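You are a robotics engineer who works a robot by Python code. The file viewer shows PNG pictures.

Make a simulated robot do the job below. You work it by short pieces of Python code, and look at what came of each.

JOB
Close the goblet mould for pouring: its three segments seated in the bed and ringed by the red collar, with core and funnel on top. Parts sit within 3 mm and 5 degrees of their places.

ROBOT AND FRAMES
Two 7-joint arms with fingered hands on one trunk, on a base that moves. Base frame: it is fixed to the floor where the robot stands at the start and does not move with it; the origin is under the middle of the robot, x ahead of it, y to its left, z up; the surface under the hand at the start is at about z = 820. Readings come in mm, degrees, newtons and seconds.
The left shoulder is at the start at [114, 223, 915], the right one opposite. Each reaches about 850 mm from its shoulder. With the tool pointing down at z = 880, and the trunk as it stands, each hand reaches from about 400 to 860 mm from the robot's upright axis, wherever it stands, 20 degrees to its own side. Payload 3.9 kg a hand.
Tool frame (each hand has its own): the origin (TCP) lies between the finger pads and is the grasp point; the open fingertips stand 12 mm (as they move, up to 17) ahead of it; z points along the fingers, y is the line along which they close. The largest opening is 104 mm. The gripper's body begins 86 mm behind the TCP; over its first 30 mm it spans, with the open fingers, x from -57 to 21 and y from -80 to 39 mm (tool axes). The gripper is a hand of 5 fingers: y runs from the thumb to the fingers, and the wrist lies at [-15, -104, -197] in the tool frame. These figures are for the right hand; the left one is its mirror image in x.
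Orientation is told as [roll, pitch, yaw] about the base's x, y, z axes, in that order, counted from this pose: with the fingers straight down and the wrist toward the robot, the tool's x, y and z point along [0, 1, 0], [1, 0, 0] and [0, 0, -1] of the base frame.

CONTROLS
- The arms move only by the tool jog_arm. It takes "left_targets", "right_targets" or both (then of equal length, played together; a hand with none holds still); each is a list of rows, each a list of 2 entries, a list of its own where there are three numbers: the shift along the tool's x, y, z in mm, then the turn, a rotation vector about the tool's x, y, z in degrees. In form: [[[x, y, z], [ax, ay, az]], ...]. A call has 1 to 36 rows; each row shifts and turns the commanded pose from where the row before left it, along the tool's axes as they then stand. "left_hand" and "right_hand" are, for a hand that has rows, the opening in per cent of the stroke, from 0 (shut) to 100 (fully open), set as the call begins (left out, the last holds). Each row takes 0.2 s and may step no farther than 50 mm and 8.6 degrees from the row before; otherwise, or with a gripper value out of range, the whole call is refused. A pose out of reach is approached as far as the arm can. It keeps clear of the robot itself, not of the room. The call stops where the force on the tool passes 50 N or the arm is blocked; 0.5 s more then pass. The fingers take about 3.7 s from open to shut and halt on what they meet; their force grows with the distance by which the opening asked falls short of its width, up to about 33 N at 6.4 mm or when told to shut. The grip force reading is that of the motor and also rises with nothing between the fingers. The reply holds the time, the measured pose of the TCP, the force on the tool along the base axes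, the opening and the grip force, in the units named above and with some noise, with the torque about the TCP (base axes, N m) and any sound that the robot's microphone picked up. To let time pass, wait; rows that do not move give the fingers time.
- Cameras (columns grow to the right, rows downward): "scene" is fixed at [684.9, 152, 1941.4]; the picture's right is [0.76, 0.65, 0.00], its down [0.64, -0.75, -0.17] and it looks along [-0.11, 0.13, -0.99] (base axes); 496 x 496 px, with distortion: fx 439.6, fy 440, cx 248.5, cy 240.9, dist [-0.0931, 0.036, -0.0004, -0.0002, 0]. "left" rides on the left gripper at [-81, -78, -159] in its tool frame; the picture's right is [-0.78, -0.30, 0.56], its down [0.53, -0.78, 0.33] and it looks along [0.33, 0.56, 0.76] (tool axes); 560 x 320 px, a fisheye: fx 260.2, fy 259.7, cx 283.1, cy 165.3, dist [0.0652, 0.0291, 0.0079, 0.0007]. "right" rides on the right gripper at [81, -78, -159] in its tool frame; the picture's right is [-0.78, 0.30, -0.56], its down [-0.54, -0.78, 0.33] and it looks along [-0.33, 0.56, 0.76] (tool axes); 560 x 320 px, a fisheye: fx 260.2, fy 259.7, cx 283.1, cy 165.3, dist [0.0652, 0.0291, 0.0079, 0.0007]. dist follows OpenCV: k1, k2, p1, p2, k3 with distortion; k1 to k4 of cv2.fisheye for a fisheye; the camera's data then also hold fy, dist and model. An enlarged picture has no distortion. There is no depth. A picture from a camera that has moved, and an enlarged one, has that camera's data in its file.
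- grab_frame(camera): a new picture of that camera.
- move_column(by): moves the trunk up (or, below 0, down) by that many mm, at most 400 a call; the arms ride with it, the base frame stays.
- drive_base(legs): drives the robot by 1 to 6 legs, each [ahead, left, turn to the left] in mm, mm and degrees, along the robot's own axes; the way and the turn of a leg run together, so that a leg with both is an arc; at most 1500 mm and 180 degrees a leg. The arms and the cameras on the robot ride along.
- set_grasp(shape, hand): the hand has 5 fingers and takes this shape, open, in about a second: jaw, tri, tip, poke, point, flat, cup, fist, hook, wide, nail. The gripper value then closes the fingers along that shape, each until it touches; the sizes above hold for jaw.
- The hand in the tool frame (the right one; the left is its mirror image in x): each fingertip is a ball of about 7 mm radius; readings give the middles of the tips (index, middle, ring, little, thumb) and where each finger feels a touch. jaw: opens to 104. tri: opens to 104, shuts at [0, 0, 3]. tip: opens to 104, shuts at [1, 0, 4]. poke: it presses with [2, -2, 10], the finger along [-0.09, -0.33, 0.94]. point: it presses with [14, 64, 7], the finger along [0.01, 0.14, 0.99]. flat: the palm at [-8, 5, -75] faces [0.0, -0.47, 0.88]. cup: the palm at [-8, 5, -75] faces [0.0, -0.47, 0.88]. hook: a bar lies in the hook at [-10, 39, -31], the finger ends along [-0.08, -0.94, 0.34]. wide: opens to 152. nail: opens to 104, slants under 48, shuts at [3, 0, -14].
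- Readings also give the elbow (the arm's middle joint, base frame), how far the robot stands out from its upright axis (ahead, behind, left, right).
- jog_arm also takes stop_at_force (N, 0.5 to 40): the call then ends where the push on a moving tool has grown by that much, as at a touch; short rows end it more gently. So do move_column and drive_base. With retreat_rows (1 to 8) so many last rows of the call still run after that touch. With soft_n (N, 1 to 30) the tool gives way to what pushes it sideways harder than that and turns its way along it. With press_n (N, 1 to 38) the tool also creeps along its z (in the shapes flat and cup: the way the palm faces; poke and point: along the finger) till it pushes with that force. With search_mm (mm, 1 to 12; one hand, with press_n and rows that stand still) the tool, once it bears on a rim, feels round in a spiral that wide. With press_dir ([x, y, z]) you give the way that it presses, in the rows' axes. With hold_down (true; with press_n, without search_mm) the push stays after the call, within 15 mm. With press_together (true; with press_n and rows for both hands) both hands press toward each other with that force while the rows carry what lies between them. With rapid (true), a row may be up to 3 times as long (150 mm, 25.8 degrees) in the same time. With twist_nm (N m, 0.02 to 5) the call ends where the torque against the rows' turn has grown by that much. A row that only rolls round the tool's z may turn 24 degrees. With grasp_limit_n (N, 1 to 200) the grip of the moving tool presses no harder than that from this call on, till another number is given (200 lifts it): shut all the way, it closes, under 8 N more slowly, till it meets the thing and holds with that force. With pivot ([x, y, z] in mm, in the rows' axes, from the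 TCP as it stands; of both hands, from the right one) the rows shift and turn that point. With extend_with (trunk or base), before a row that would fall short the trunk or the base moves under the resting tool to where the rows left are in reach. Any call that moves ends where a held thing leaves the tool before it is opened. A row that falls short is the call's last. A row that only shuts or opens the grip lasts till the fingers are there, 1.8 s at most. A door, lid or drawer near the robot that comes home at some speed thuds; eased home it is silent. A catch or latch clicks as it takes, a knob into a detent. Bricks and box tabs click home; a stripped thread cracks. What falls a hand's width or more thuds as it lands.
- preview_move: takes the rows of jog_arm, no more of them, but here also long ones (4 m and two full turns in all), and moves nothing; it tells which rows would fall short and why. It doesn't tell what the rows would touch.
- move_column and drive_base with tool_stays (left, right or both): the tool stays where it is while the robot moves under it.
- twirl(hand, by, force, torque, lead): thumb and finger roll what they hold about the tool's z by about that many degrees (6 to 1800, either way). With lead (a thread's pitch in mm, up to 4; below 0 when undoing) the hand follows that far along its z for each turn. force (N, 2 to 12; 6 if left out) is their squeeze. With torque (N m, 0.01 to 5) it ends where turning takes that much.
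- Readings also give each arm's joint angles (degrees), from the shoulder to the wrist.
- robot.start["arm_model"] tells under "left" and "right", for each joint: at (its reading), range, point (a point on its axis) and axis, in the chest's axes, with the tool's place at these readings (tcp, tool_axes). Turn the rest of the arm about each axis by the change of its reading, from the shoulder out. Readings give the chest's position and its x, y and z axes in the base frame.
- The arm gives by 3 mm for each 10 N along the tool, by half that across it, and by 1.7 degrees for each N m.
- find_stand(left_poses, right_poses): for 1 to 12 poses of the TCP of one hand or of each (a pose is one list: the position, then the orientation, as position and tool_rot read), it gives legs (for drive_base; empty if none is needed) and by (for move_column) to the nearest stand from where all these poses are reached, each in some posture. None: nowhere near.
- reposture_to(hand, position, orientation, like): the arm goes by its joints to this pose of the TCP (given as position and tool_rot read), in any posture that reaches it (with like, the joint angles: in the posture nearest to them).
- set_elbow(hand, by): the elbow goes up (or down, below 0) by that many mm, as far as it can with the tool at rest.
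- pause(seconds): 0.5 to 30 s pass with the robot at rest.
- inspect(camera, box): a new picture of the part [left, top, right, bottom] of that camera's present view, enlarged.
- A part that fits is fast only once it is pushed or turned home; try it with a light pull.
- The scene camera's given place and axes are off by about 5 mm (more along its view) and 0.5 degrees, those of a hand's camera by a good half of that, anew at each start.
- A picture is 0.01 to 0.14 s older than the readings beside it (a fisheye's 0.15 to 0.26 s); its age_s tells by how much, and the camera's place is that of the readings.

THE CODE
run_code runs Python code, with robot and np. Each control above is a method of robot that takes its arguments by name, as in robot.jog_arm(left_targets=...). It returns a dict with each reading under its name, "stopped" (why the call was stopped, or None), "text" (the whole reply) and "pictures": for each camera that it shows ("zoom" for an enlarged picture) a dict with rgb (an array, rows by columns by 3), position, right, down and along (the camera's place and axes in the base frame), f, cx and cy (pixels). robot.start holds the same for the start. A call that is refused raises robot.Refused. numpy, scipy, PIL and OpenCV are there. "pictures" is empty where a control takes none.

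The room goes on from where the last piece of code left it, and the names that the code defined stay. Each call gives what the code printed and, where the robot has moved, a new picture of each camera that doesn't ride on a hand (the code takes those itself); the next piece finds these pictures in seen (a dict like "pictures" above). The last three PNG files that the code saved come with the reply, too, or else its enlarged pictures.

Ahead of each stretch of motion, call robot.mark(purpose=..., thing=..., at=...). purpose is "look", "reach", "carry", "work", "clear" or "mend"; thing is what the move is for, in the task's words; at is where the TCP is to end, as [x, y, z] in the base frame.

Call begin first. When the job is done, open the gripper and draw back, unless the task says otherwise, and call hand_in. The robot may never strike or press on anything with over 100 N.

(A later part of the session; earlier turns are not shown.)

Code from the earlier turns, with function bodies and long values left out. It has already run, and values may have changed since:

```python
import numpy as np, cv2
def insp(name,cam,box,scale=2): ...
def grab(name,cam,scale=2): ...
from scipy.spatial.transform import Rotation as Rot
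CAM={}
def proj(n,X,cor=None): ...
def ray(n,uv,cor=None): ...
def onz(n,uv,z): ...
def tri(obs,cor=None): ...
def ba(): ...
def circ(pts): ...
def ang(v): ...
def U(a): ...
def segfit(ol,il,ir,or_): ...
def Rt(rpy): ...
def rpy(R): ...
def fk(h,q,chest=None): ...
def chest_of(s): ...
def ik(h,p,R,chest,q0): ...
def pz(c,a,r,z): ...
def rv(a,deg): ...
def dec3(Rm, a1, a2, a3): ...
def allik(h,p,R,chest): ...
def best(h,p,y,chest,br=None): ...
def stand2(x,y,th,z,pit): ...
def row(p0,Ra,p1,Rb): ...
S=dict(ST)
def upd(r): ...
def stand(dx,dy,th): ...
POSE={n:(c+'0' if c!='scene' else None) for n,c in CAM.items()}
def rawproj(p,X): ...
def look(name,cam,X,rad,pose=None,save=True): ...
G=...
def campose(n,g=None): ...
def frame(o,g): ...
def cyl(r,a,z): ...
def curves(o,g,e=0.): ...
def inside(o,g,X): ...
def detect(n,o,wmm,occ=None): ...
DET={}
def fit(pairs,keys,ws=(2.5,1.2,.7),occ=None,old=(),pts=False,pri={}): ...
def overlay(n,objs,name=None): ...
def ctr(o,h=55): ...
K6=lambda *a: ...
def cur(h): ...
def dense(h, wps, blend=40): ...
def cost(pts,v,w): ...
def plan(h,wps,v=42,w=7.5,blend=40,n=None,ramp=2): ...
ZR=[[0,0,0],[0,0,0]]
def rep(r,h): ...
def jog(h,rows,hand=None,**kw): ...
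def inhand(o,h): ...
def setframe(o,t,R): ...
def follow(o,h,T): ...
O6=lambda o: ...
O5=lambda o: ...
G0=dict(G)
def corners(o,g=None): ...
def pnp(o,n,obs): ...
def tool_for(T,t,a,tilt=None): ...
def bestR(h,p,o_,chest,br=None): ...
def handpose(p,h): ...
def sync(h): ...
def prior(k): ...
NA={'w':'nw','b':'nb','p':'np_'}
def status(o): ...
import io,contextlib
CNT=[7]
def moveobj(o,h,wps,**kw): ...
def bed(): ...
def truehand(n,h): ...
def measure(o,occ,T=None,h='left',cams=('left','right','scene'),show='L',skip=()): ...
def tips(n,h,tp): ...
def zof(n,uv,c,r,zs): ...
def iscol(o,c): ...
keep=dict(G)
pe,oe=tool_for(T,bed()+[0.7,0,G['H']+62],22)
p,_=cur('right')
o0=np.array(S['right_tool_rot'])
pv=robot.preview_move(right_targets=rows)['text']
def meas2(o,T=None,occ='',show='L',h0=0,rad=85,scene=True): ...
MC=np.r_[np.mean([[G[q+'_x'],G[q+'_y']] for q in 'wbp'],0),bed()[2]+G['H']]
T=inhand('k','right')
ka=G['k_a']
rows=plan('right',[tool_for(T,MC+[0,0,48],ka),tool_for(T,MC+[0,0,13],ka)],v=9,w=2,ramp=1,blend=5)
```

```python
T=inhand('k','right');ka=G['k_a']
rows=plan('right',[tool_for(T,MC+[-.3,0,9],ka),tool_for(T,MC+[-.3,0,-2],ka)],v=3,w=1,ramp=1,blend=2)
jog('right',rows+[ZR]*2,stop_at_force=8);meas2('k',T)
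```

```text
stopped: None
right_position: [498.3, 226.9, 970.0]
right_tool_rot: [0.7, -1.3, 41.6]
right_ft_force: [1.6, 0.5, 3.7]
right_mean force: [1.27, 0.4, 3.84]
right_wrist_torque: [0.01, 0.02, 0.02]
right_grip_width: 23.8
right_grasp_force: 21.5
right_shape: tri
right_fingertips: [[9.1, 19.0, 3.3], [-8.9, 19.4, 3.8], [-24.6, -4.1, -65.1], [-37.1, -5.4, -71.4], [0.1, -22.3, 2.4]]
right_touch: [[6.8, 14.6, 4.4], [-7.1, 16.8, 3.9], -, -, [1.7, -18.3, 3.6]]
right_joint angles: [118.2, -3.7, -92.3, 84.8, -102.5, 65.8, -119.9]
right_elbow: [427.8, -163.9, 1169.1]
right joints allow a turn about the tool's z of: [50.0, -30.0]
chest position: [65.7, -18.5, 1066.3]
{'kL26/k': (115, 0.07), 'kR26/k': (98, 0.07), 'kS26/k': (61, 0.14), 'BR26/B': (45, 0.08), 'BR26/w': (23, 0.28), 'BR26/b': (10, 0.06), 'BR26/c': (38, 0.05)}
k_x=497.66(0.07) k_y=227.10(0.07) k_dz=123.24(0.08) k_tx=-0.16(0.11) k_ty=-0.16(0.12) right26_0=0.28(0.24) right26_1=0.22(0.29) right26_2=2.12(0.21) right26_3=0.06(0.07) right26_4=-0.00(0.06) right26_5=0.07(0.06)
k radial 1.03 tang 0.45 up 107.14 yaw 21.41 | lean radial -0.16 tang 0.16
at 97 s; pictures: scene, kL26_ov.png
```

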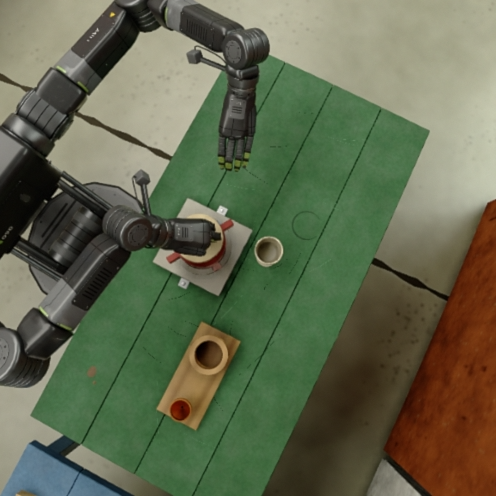

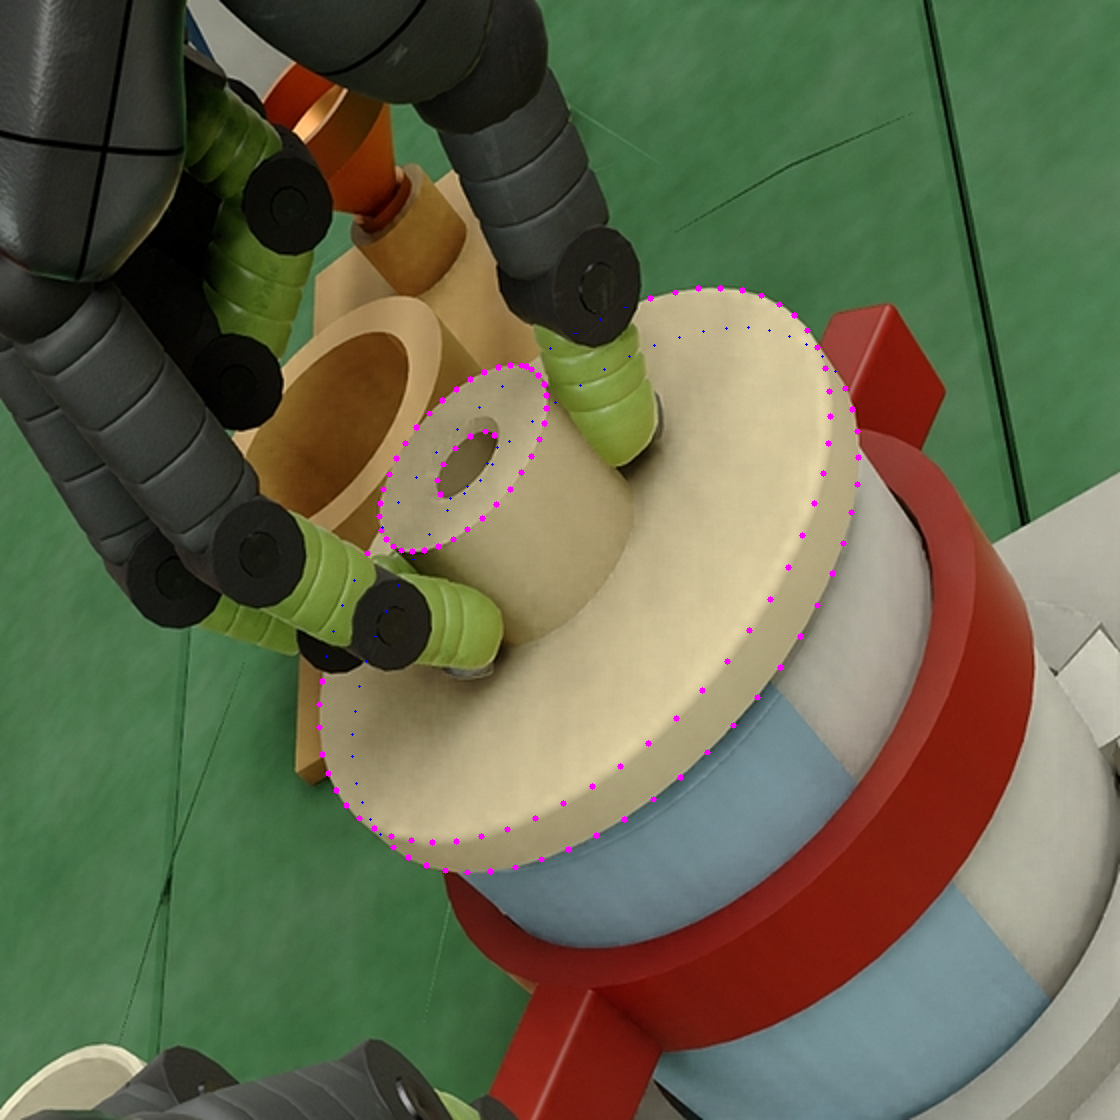

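```python
of=[0,0,15];pf=np.array([G['f_x'],G['f_y'],889.])-0.8*U(15)
p,_=cur('right');o0=np.array(S['right_tool_rot'])
wr=[(p+[0,0,65],o0),(pf+[0,0,75],of),(pf,of)]
pv=robot.preview_move(right_targets=plan('right',wr,v=38,blend=[30,45],ramp=3))['text'];print(pv)
if pv.startswith('every'):
    robot.mark(purpose='clear',thing='core',at=list(map(float,p+[0,0,65])))
    jog('right',[ZR],hand=72)
    assert S['right_grip_width']>48
    robot.mark(purpose='reach',thing='funnel',at=list(map(float,pf)))
    jog('right',plan('right',wr,v=38,blend=[30,45],ramp=3))
    look('fRg','right',ctr('f',-10),70,'rightg',False)
    fit([('fRg','f')],K6('rightg'),ws=(2.5,1.5,1))
    p,Rh=truehand('fRg','right');print(pf,p,rpy(Rh),Rh.T@(pf-p))
    overlay('fRg','f')
    look('kLg','left',ctr('k',0),85,'left23',False);look('kSg','scene',ctr('k',0),85,None,False)
    fit([('kLg','k'),('kSg','k')],O5('k'),ws=(2.5,1.5,.8));status('k');overlay('kSg','k')
```

```text
every row is in reach
right fingertips at the last pose, as now bent (base frame): [[732.0, -88.0, 883.0], [737.0, -105.0, 883.0], [719.0, -126.0, 953.0], [721.0, -138.0, 958.0], [694.0, -107.0, 884.0]]
stopped: None
right_position: [496.2, 228.0, 970.9]
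right_tool_rot: [0.7, -1.2, 41.6]
right_ft_force: [-0.5, 0.1, 0.5]
right_mean force: [0.31, 0.02, 0.07]
right_wrist_torque: [0.01, 0.0, 0.0]
right_grip_width: 77.1
right_grasp_force: 0.2
right_shape: tri
right_fingertips: [[9.2, 43.4, 4.6], [-9.0, 43.9, 4.7], [-24.5, -7.0, -56.1], [-35.9, -8.1, -62.1], [-0.3, -45.1, 3.2]]
right_joint angles: [118.3, -3.8, -92.2, 84.5, -102.3, 65.9, -120.2]
right_elbow: [431.1, -165.7, 1166.3]
right joints allow a turn about the tool's z of: [50.0, -30.0]
chest position: [65.8, -18.4, 1066.2]
stopped: None
right_position: [717.1, -101.6, 886.3]
right_tool_rot: [-0.5, 0.1, 15.1]
right_ft_force: [-0.1, -0.1, 0.3]
right_wrist_torque: [-0.04, -0.01, -0.03]
right_grip_width: 77.0
right_grasp_force: 0.1
right_shape: tri
right_fingertips: [[9.2, 43.4, 4.6], [-9.0, 43.9, 4.7], [-25.2, -7.7, -54.5], [-35.9, -8.1, -62.1], [-0.3, -45.1, 3.2]]
right_joint angles: [108.0, 34.0, -99.6, 82.4, -108.3, 59.0, -133.4]
right_elbow: [423.1, -374.4, 1101.2]
right joints allow a turn about the tool's z of: [100.0, -20.0]
chest position: [66.1, -19.6, 1065.4]
{'fRg/f': (90, 0.03)}
rightg_0=0.23(0.38) rightg_1=-0.35(0.39) rightg_2=-0.39(0.40) rightg_3=0.02(0.11) rightg_4=0.01(0.11) rightg_5=0.00(0.12)
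[ 716.03 -101.48  889.  ] [ 716.92 -100.39  888.79] [-0.28  0.11 15.13] [-0.82 -1.14 -0.21]
{'kLg/k': (121, 0.11), 'kSg/k': (125, 0.12)}
k_x=497.85(0.07) k_y=227.25(0.06) k_dz=123.36(0.07) k_tx=-0.15(0.11) k_ty=-0.18(0.12)
k radial 1.22 tang 0.61 up 107.26 yaw 21.41 | lean radial -0.18 tang 0.15
at 103 s; pictures: scene, fRg_ov.png, kSg_ov.png
```

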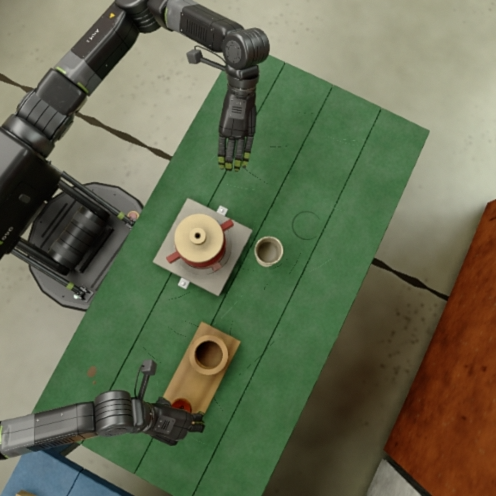

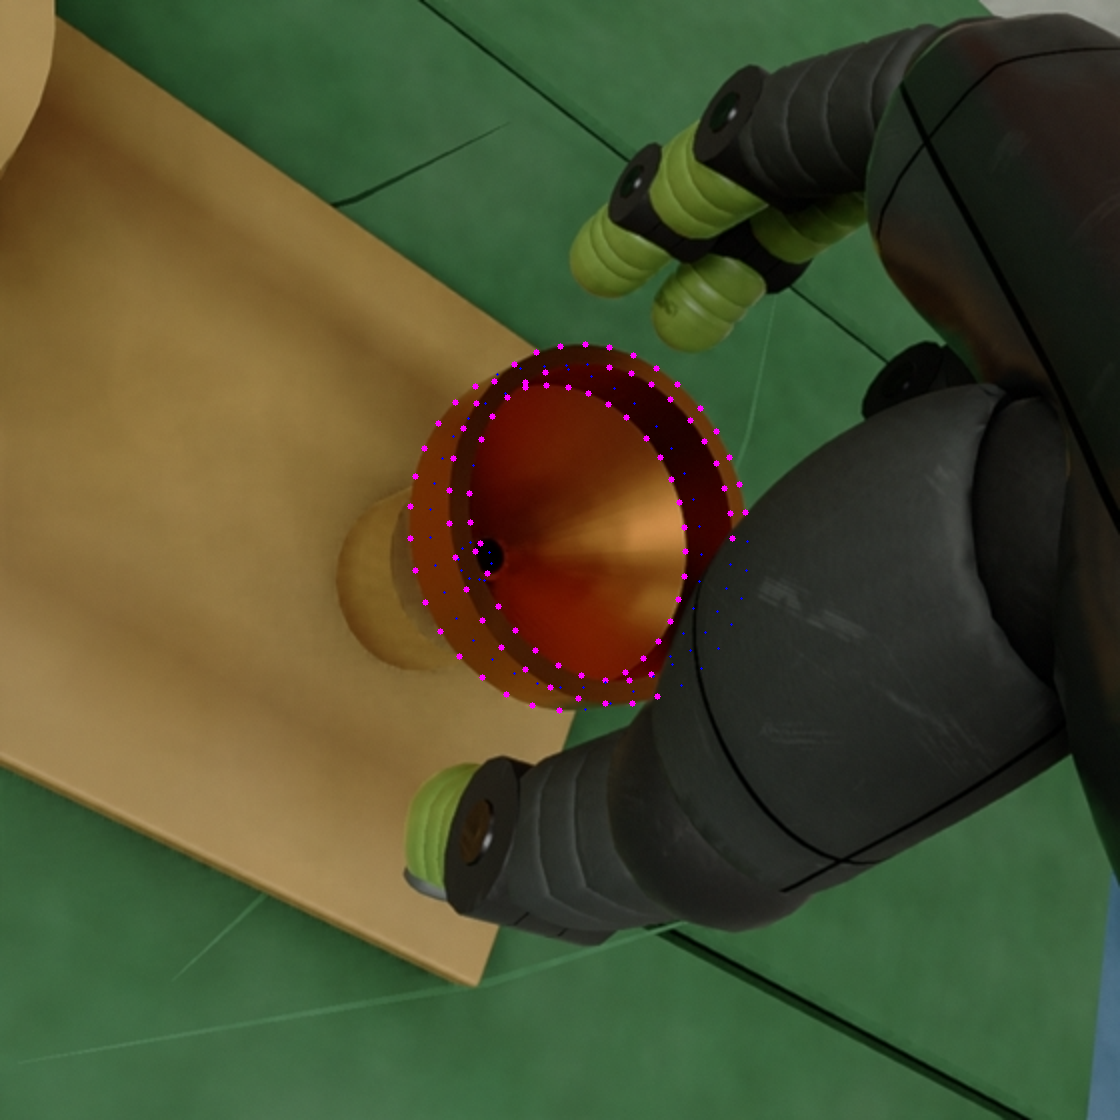

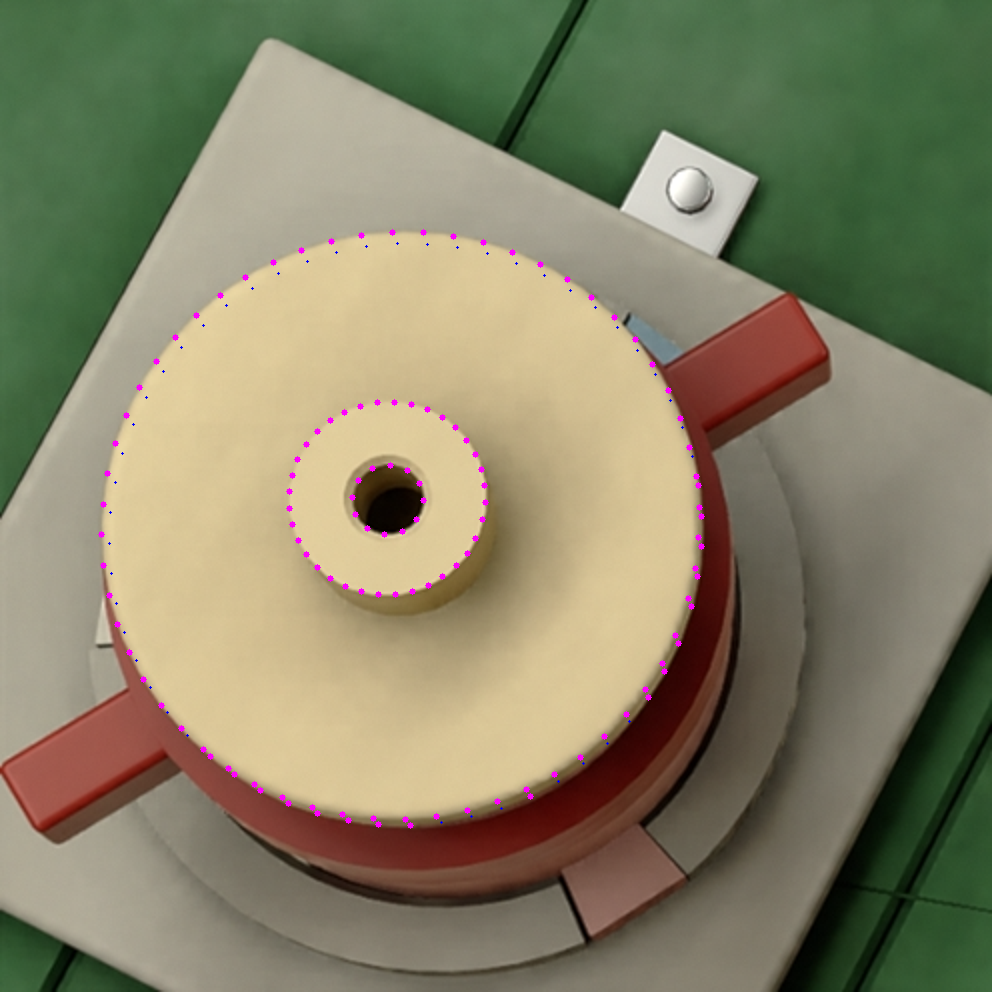

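```python
jog('right',[[[-.8,-1.1,-1.2],[0,0,0]]]+[ZR]*6,hand=0,grasp_limit_n=10)
G['nf']=0.;NA['f']='nf'
T=inhand('f','right');HOLE=ctr('k',G['k_H'])
pe,oe=tool_for(T,HOLE+[0,0,41.5+33],27);print(HOLE,pe,oe)
p,_=cur('right');o0=np.array(S['right_tool_rot'])
rows=plan('right',[(p+[0,0,35],o0),(p+[0,0,130],o0),(pe+[0,0,28],oe),(pe,oe)],v=32,w=7,blend=[5,70,25],ramp=4)
pv=robot.preview_move(right_targets=rows)['text'];print(len(rows),pv)
if pv.startswith('every') and 42<S['right_grip_width']<56 and S['right_grasp_force']>7:
    robot.mark(purpose='carry',thing='funnel',at=list(map(float,pe-[0,0,33])))
    jog('right',rows+[ZR]);follow('f','right',T)
    look('fLh','left',ctr('f',-40),65,'left23',False);look('fRh','right',ctr('f',-30),70,'righth',False)
    for n in ('fLh','fRh'):overlay(n,'f')
```

```text
stopped: None
right_position: [716.6, -103.4, 889.1]
right_tool_rot: [-0.5, 0.1, 15.1]
right_ft_force: [0.5, 0.1, -0.1]
right_mean force: [0.09, 0.04, -0.08]
right_wrist_torque: [0.0, 0.03, 0.02]
right_grip_width: 47.0
right_grasp_force: 3.6
right_shape: tri
right_fingertips: [[8.9, 27.2, 4.5], [-8.6, 26.9, 4.0], [-25.2, -7.7, -54.5], [-35.9, -8.1, -62.1], [-0.2, -37.1, 2.8]]
right_touch: [[8.2, 21.4, 5.5], -, -, -, [1.4, -30.0, 2.7]]
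right_joint angles: [108.2, 34.4, -99.5, 82.9, -108.2, 59.2, -133.5]
right_elbow: [422.7, -378.6, 1102.7]
right joints allow a turn about the tool's z of: [110.0, -20.0]
chest position: [66.0, -19.5, 1065.4]
[497.74 227.34 980.46] [ 498.53  225.35 1053.49] [-0.5  0.1 42.1]
21 every row is in reach
right fingertips at the last pose, as now bent (base frame): [[512.0, 249.0, 1049.0], [524.0, 235.0, 1049.0], [510.0, 201.0, 1108.0], [516.0, 192.0, 1115.0], [471.0, 199.0, 1050.0]]
at 105 s; pictures: scene
```

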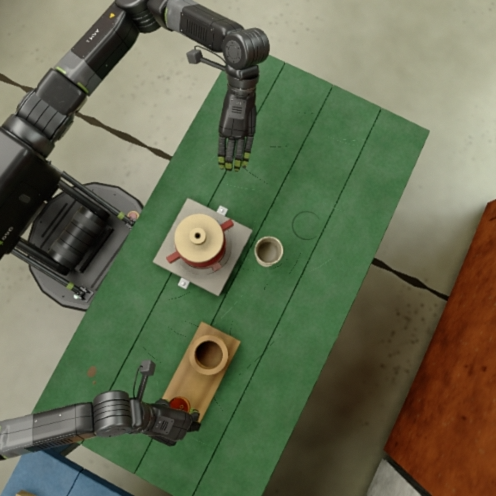

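```python
look('fRi','right',ctr('f',-10),70,'righti',False);overlay('fRi','f')
look('fLi','left',ctr('f',-10),70,'left23',False);overlay('fLi','f')
```

```text
at 105 s; pictures: fRi_ov.png, fLi_ov.png
```

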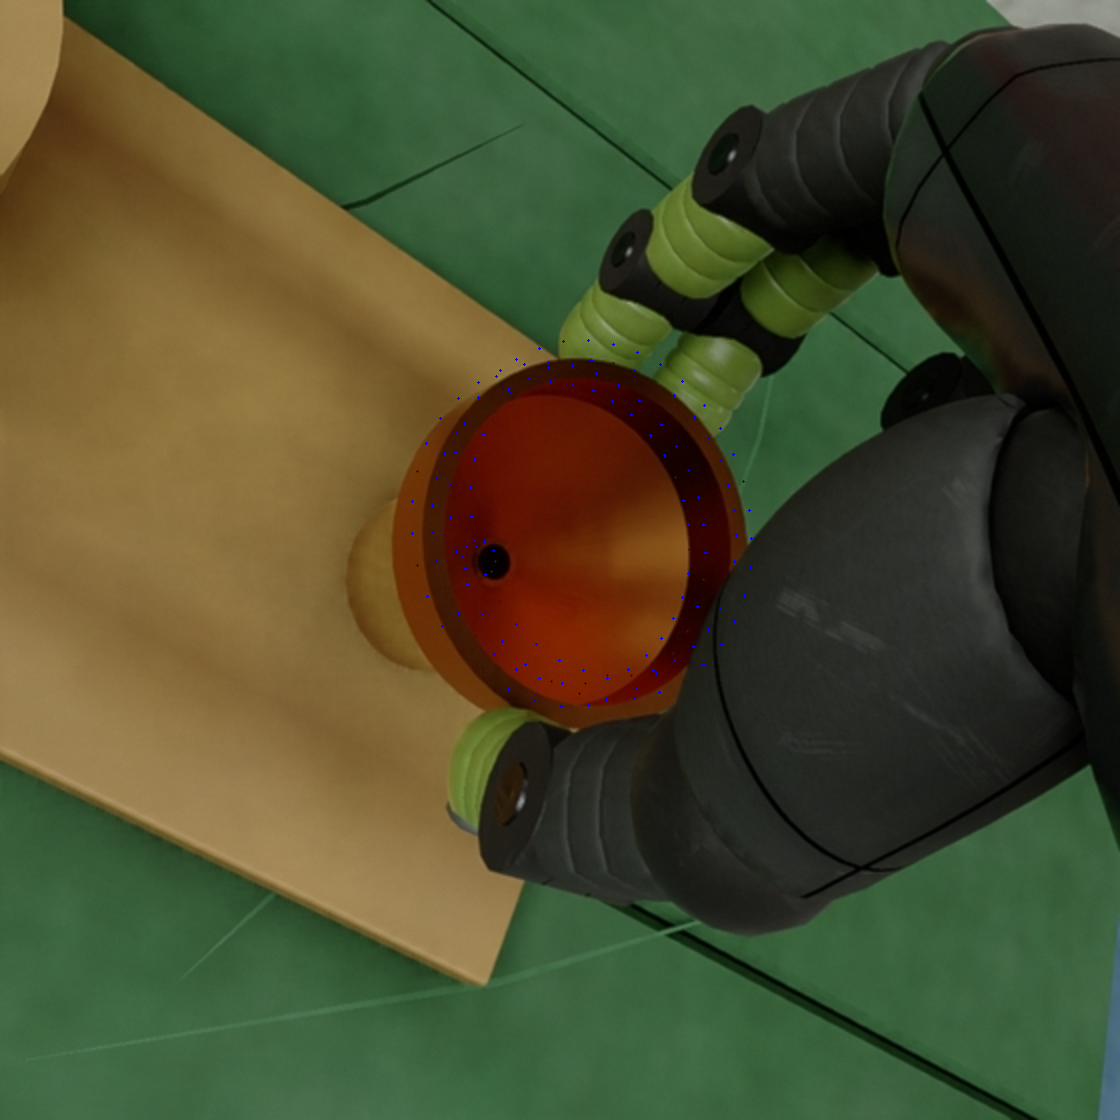

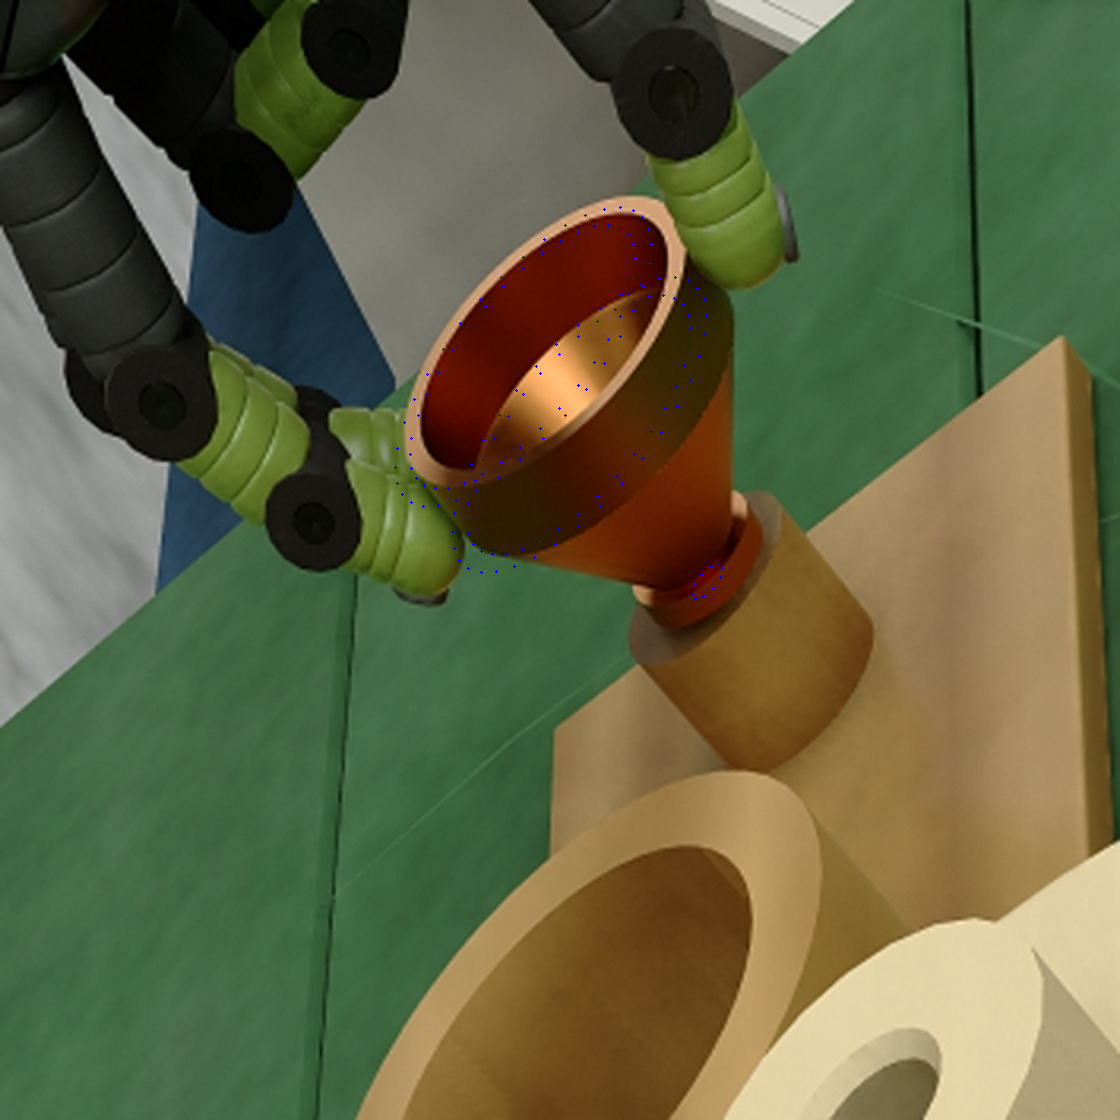

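```python
jog('right',[ZR]*3)
look('fRi','right',ctr('f',-10),70,'righti',False);look('fLi','left',ctr('f',-10),70,'left23',False)
Gf=dict(G)
def fitf(ns,**kw):
    # try several starting leans and keep the one with most edge support
    g0=dict(G);t,R=frame('f',G);bst=None
    for dx,dy in ((0,0),(3,0),(-3,0),(0,3),(0,-3),(-5,-1)):
      for piv in (0,1):
        G.update(g0);setframe('f',t+[dx,dy,0],cv2.Rodrigues(np.array([-dy,dx,0.])/42*piv)[0]@R)
        with contextlib.redirect_stdout(io.StringIO()): fit([(n,'f') for n in ns],O5('f'),ws=(2.5,1.5,1,.6))
        sc=0
        for n in ns:
            d=DET[n,'f'];e=((proj(n,curves('f',G)[d[:,0].astype(int)])-d[:,1:3])*d[:,3:5]).sum(1)*d[:,5];sc+=(np.abs(e)<.3).sum()
        if bst is None or sc>bst[0]: bst=(sc,dict(G))
    G.update(bst[1]);fit([(n,'f') for n in ns],O5('f')+K6(*[POSE[n] for n in ns if CAM[n]=='right']),ws=(1.5,1,.6))
fitf(['fRi','fLi'])
overlay('fRi','f');overlay('fLi','f')
```

```text
stopped: None
right_position: [716.7, -103.5, 888.8]
right_tool_rot: [-0.5, 0.1, 15.0]
right_ft_force: [0.4, -0.8, 0.4]
right_mean force: [0.12, 0.23, 0.1]
right_wrist_torque: [0.01, -0.06, 0.02]
right_grip_width: 42.2
right_grasp_force: 10.3
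right_shape: tri
right_fingertips: [[8.6, 25.9, 4.0], [-7.5, 24.7, 4.1], [-25.5, -6.9, -63.5], [-35.8, -7.2, -67.2], [0.1, -33.9, 2.5]]
right_touch: [[8.3, 22.7, 3.5], [-6.8, 20.9, 3.5], -, -, [1.8, -29.1, 3.1]]
right_joint angles: [108.2, 34.4, -99.6, 82.9, -108.2, 59.2, -133.5]
right_elbow: [422.7, -378.6, 1102.7]
right joints allow a turn about the tool's z of: [110.0, -20.0]
chest position: [66.1, -19.5, 1065.4]
{'fRi/f': (86, 0.04), 'fLi/f': (68, 0.02)}
f_x=712.13(0.68) f_y=-101.03(0.92) f_dz=67.86(0.43) f_tx=-0.53(0.20) f_ty=-6.02(0.22) righti_0=-0.13(0.75) righti_1=-0.11(0.53) righti_2=0.09(0.89) righti_3=0.00(0.11) righti_4=-0.01(0.11) righti_5=0.00(0.12)
at 106 s; pictures: scene, fRi_ov.png, fLi_ov.png
```

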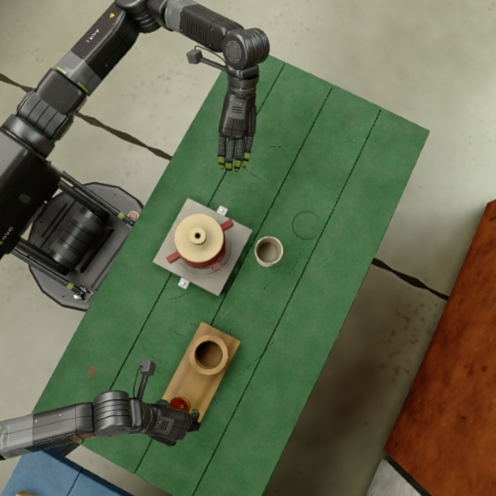

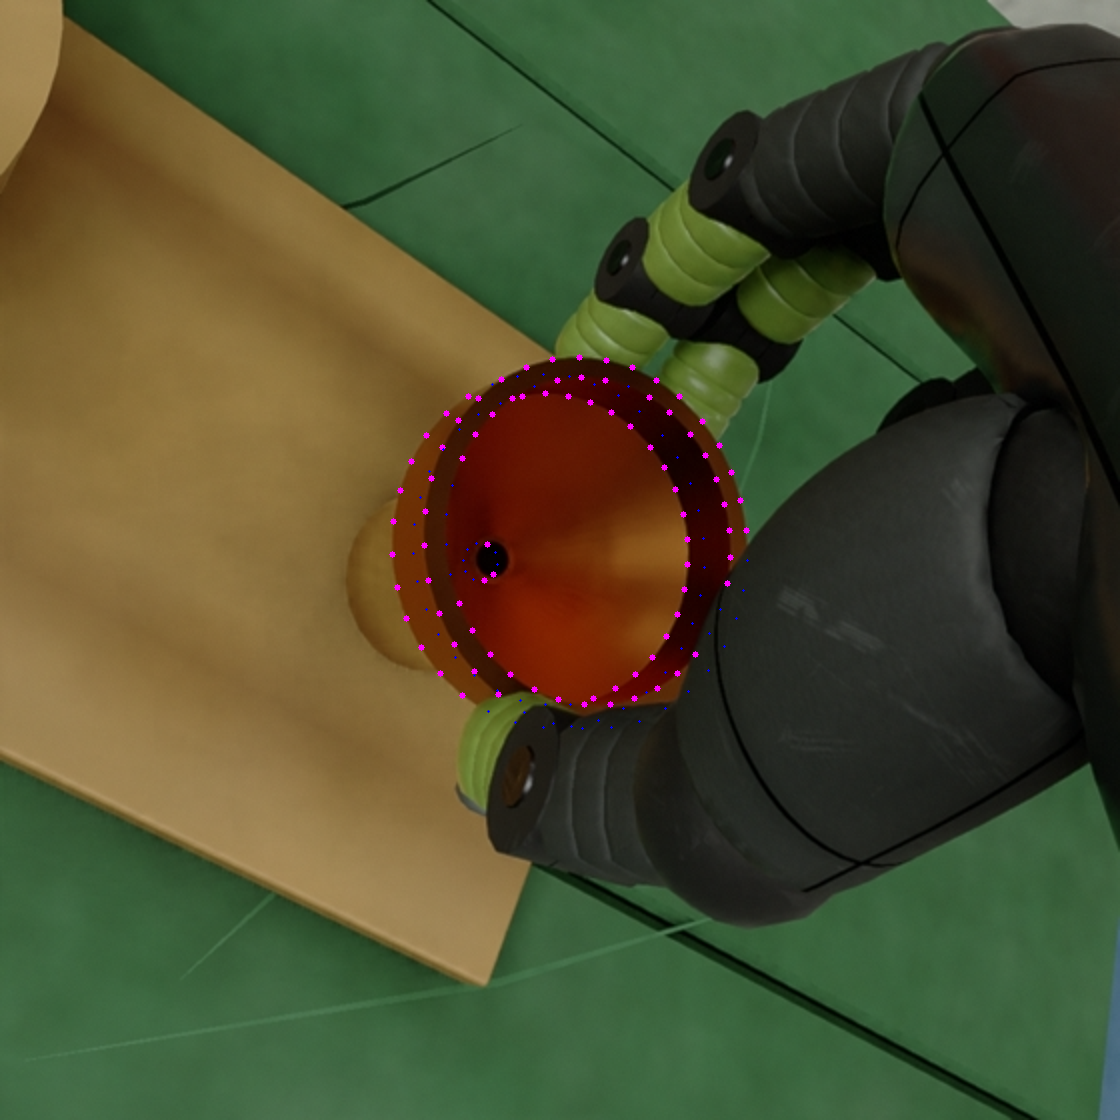

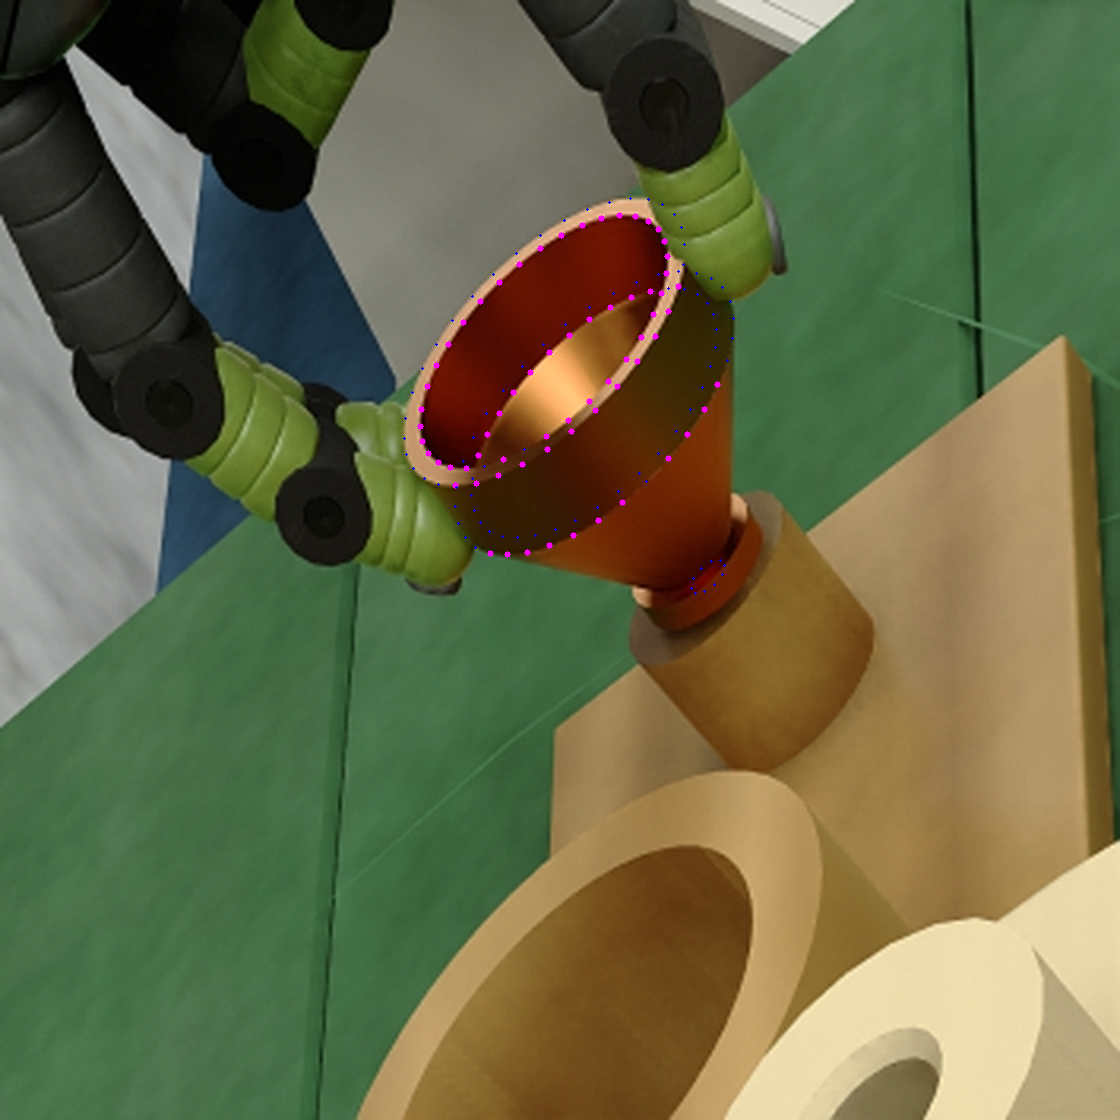

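```python
p,Rh=truehand('fRi','right');t,R=frame('f',G);print(p)
for i in (0,1,4): print(R.T@(p+Rh@S['right_fingertips'][i]-t),R.T@(p+Rh@S['right_touch'][i]-t))
print('thumb',R.T@(tri(dict(fLi=(730,258),fRi=(514,752)))-t),'index',R.T@(tri(dict(fLi=(434,547),fRi=(595,355)))-t))
```

```text
[ 716.91 -103.35  888.86]
[26.74 12.81 -8.76] [23.8  11.68 -7.95]
[29.78 -3.04 -9.22] [26.02 -3.36 -8.22]
[-28.26 -11.11  -1.48] [-24.16  -8.21  -2.51]
thumb [-27.77 -11.18  -6.68] index [ 27.29  14.19 -12.04]
at 106 s; pictures: none, as the robot has not moved
```

```python
T=inhand('f','right');fa=G['f_a'];F0=np.array([Gf['f_x'],Gf['f_y'],Gf['zt']+Gf['f_dz']])
pe,oe=tool_for(T,HOLE+[0,0,41.5+33],fa+27);print(pe,oe)
w1=[tool_for(T,F0+[0,0,6],fa),tool_for(T,F0+[0,0,45],fa)]
pv=robot.preview_move(right_targets=plan('right',w1+[tool_for(T,F0+[0,0,130],fa),(pe+[0,0,28],oe),(pe-[0,0,35],oe)],blend=[3,0,70,25]))['text'];print(pv)
if pv.startswith('every'):
    robot.mark(purpose='carry',thing='funnel',at=list(map(float,pe-[0,0,33])))
    jog('right',plan('right',w1,v=10,w=3,blend=3,ramp=1));follow('f','right',T)
    look('fRj','right',ctr('f',-10),70,'rightj',False);look('fLj','left',ctr('f',-25),70,'left23',False)
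    fitf(['fRj','fLj']);T2=inhand('f','right');print(T[0],T2[0],np.degrees(Rot.from_matrix(T2[1]@T[1].T).as_rotvec()))
    overlay('fRj','f');overlay('fLj','f')
```

```text
[ 502.72  227.13 1052.5 ] [ 1.58  5.77 42.11]
every row is in reach
right fingertips at the last pose, as now bent (base frame): [[514.0, 249.0, 1011.0], [525.0, 236.0, 1011.0], [519.0, 205.0, 1080.0], [527.0, 197.0, 1085.0], [476.0, 202.0, 1018.0]]
stopped: None
right_position: [720.1, -102.5, 930.4]
right_tool_rot: [1.8, 6.1, 15.3]
right_ft_force: [0.5, -0.7, 0.0]
right_wrist_torque: [0.0, 0.02, 0.0]
right_grip_width: 42.2
right_grasp_force: 10.4
right_shape: tri
right_fingertips: [[8.6, 25.9, 4.0], [-7.5, 24.7, 4.1], [-24.0, -4.0, -65.8], [-36.4, -5.3, -70.6], [0.7, -34.1, 3.6]]
right_touch: [[7.8, 21.9, 4.1], [-7.1, 21.4, 3.8], -, -, [2.1, -29.2, 3.4]]
right_joint angles: [111.0, 31.1, -95.9, 73.4, -96.7, 66.6, -143.4]
right_elbow: [427.9, -361.0, 1122.8]
right joints allow a turn about the tool's z of: [90.0, -20.0]
chest position: [66.1, -19.4, 1065.4]
{'fRj/f': (83, 0.04), 'fLj/f': (74, 0.02)}
f_x=715.76(0.69) f_y=-100.30(0.93) f_dz=109.78(0.36) f_tx=0.23(0.18) f_ty=0.28(0.20) rightj_0=-1.59(0.84) rightj_1=-0.31(0.49) rightj_2=1.75(0.84) rightj_3=0.02(0.11) rightj_4=-0.07(0.11) rightj_5=0.02(0.12)
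[ 3.55 -3.78 -2.  ] [ 3.33 -3.83 -1.8 ] [-0.12  0.07 -0.01]
at 108 s; pictures: scene, fRj_ov.png, fLj_ov.png
```

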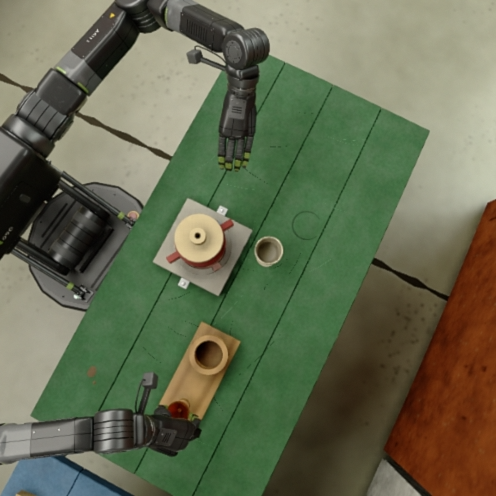

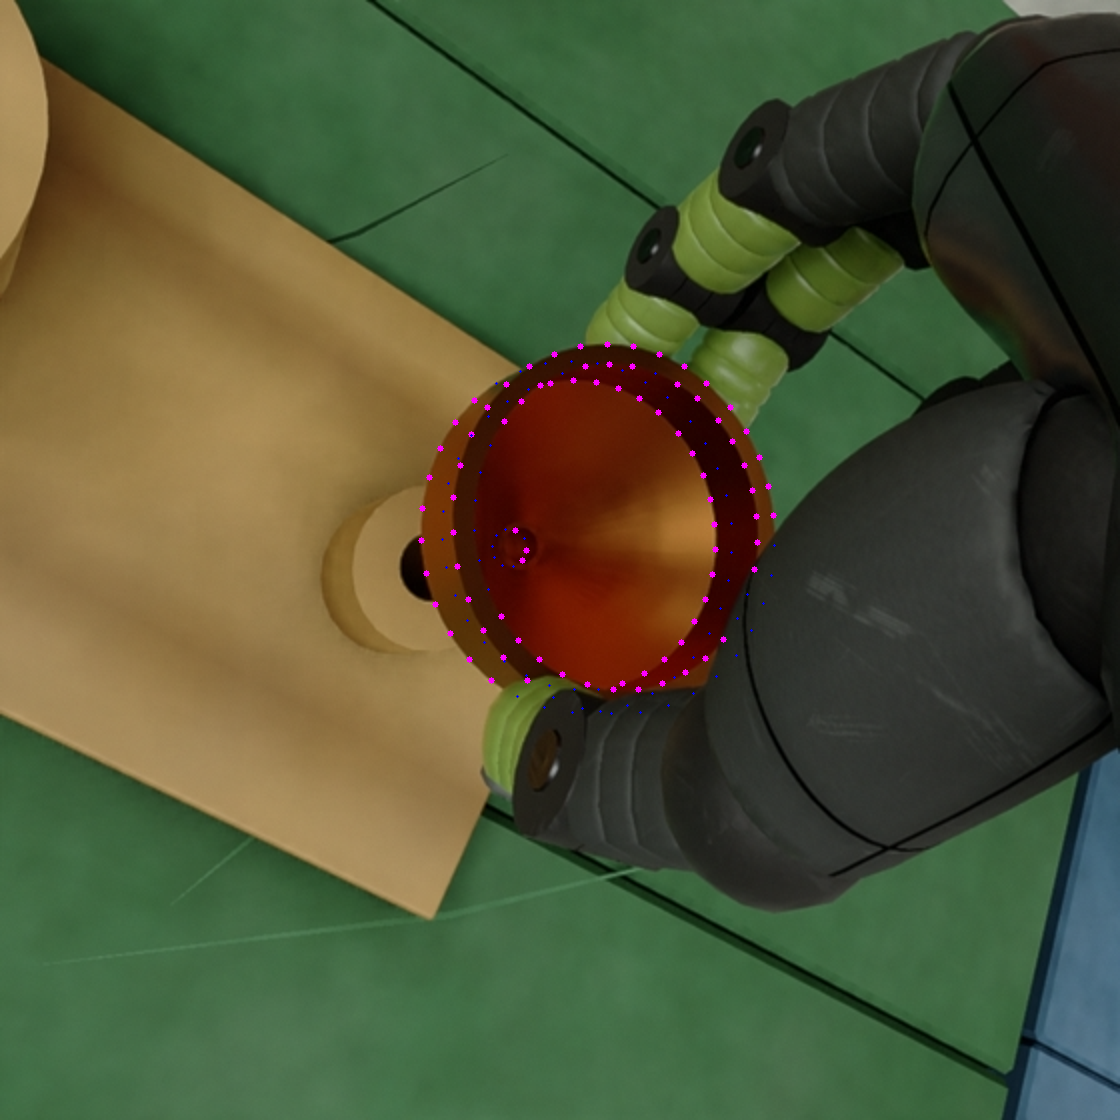

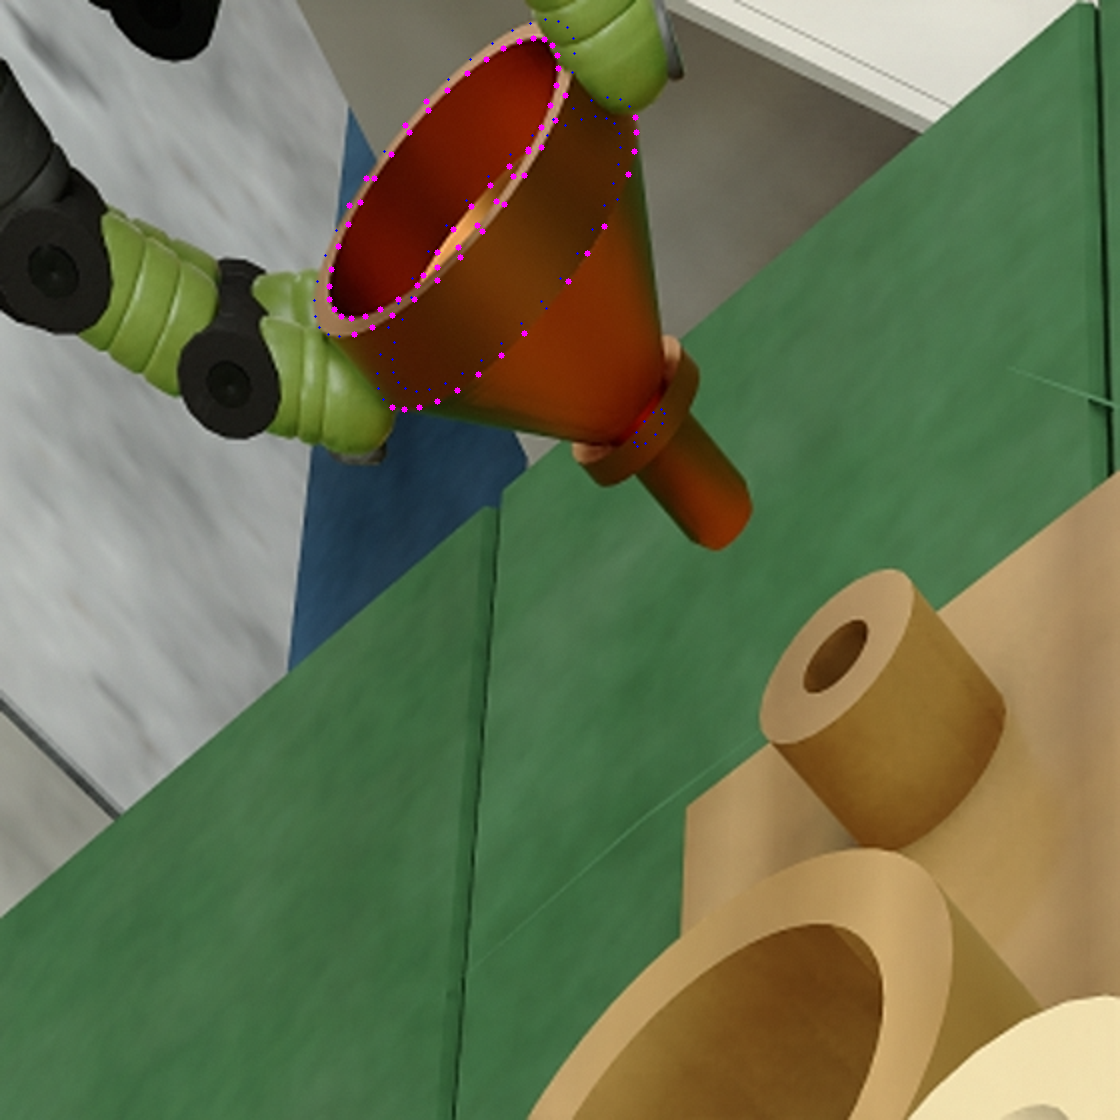

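```python
T=inhand('f','right');fa=G['f_a']
for z in (38,42,60,62,64):print(z,proj('fLj',ctr('f',-z)))
print('socket',[ (z,proj('fLj',np.r_[F0[:2],z])) for z in (847,849,851)])
pe,oe=tool_for(T,HOLE+[0,0,42+30],fa+27)
p,_=cur('right');o0=np.array(S['right_tool_rot'])
rows=plan('right',[(p+[-30,40,110],o0+[0,0,3]),(pe+[0,0,28],oe),(pe,oe)],v=30,w=7,blend=[70,25],ramp=3)
jog('right',rows+[ZR]);follow('f','right',T)
look('fLh','left',ctr('f',-40),62,'left23',False);look('fRh','right',ctr('f',-30),70,'righth',False);look('kRh','right',ctr('k',0),110,'righth',False)
fit([('kRh','k'),('kRh','B'),('kRh','c')],K6('righth'),ws=(3,1.5,.8),occ='Bwbpckf')
fit([('fLh','f'),('fRh','f')],O5('f'),ws=(2.5,1.5,1,.6))
print('tip-hole',ctr('f',-62)-HOLE)
for n in ('fLh','fRh'):overlay(n,'fk')
```

```text
38 [635.31 411.24]
42 [654.67 434.51]
60 [739.49 536.43]
62 [748.69 547.49]
64 [757.85 558.49]
socket [(847, array([849.09, 672.36])), (849, array([840.43, 661.93])), (851, array([831.73, 651.45]))]
stopped: None
right_position: [502.8, 225.5, 1052.0]
right_tool_rot: [1.6, 5.7, 42.1]
right_ft_force: [-0.5, 0.7, -0.3]
right_wrist_torque: [-0.02, 0.02, -0.02]
right_grip_width: 43.0
right_grasp_force: 10.2
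right_shape: tri
right_fingertips: [[8.6, 25.9, 4.0], [-9.2, 24.5, 3.5], [-24.0, -4.0, -65.8], [-36.4, -5.3, -70.6], [0.3, -33.9, 3.1]]
right_touch: [[7.8, 21.1, 3.6], [-8.1, 21.1, 3.8], -, -, [1.0, -28.6, 1.8]]
right_joint angles: [125.1, -7.7, -86.7, 68.3, -85.9, 74.8, -135.6]
right_elbow: [407.5, -145.2, 1203.2]
right joints allow a turn about the tool's z of: [30.0, -30.0]
chest position: [66.8, -18.8, 1066.8]
{'kRh/k': (78, 0.1), 'kRh/B': (46, 0.08), 'kRh/c': (33, 0.12)}
righth_0=1.16(0.29) righth_1=-1.29(0.36) righth_2=-1.09(0.37) righth_3=-0.02(0.08) righth_4=-0.11(0.06) righth_5=0.12(0.07)
{'fLh/f': (29, 0.2), 'fRh/f': (35, 0.36)}
f_x=495.98(0.20) f_y=226.81(0.19) f_dz=234.67(0.21) f_tx=2.68(0.48) f_ty=1.01(0.44)
tip-hole [-2.85  2.37 15.2 ]
at 112 s; pictures: scene, fLh_ov.png, fRh_ov.png
```

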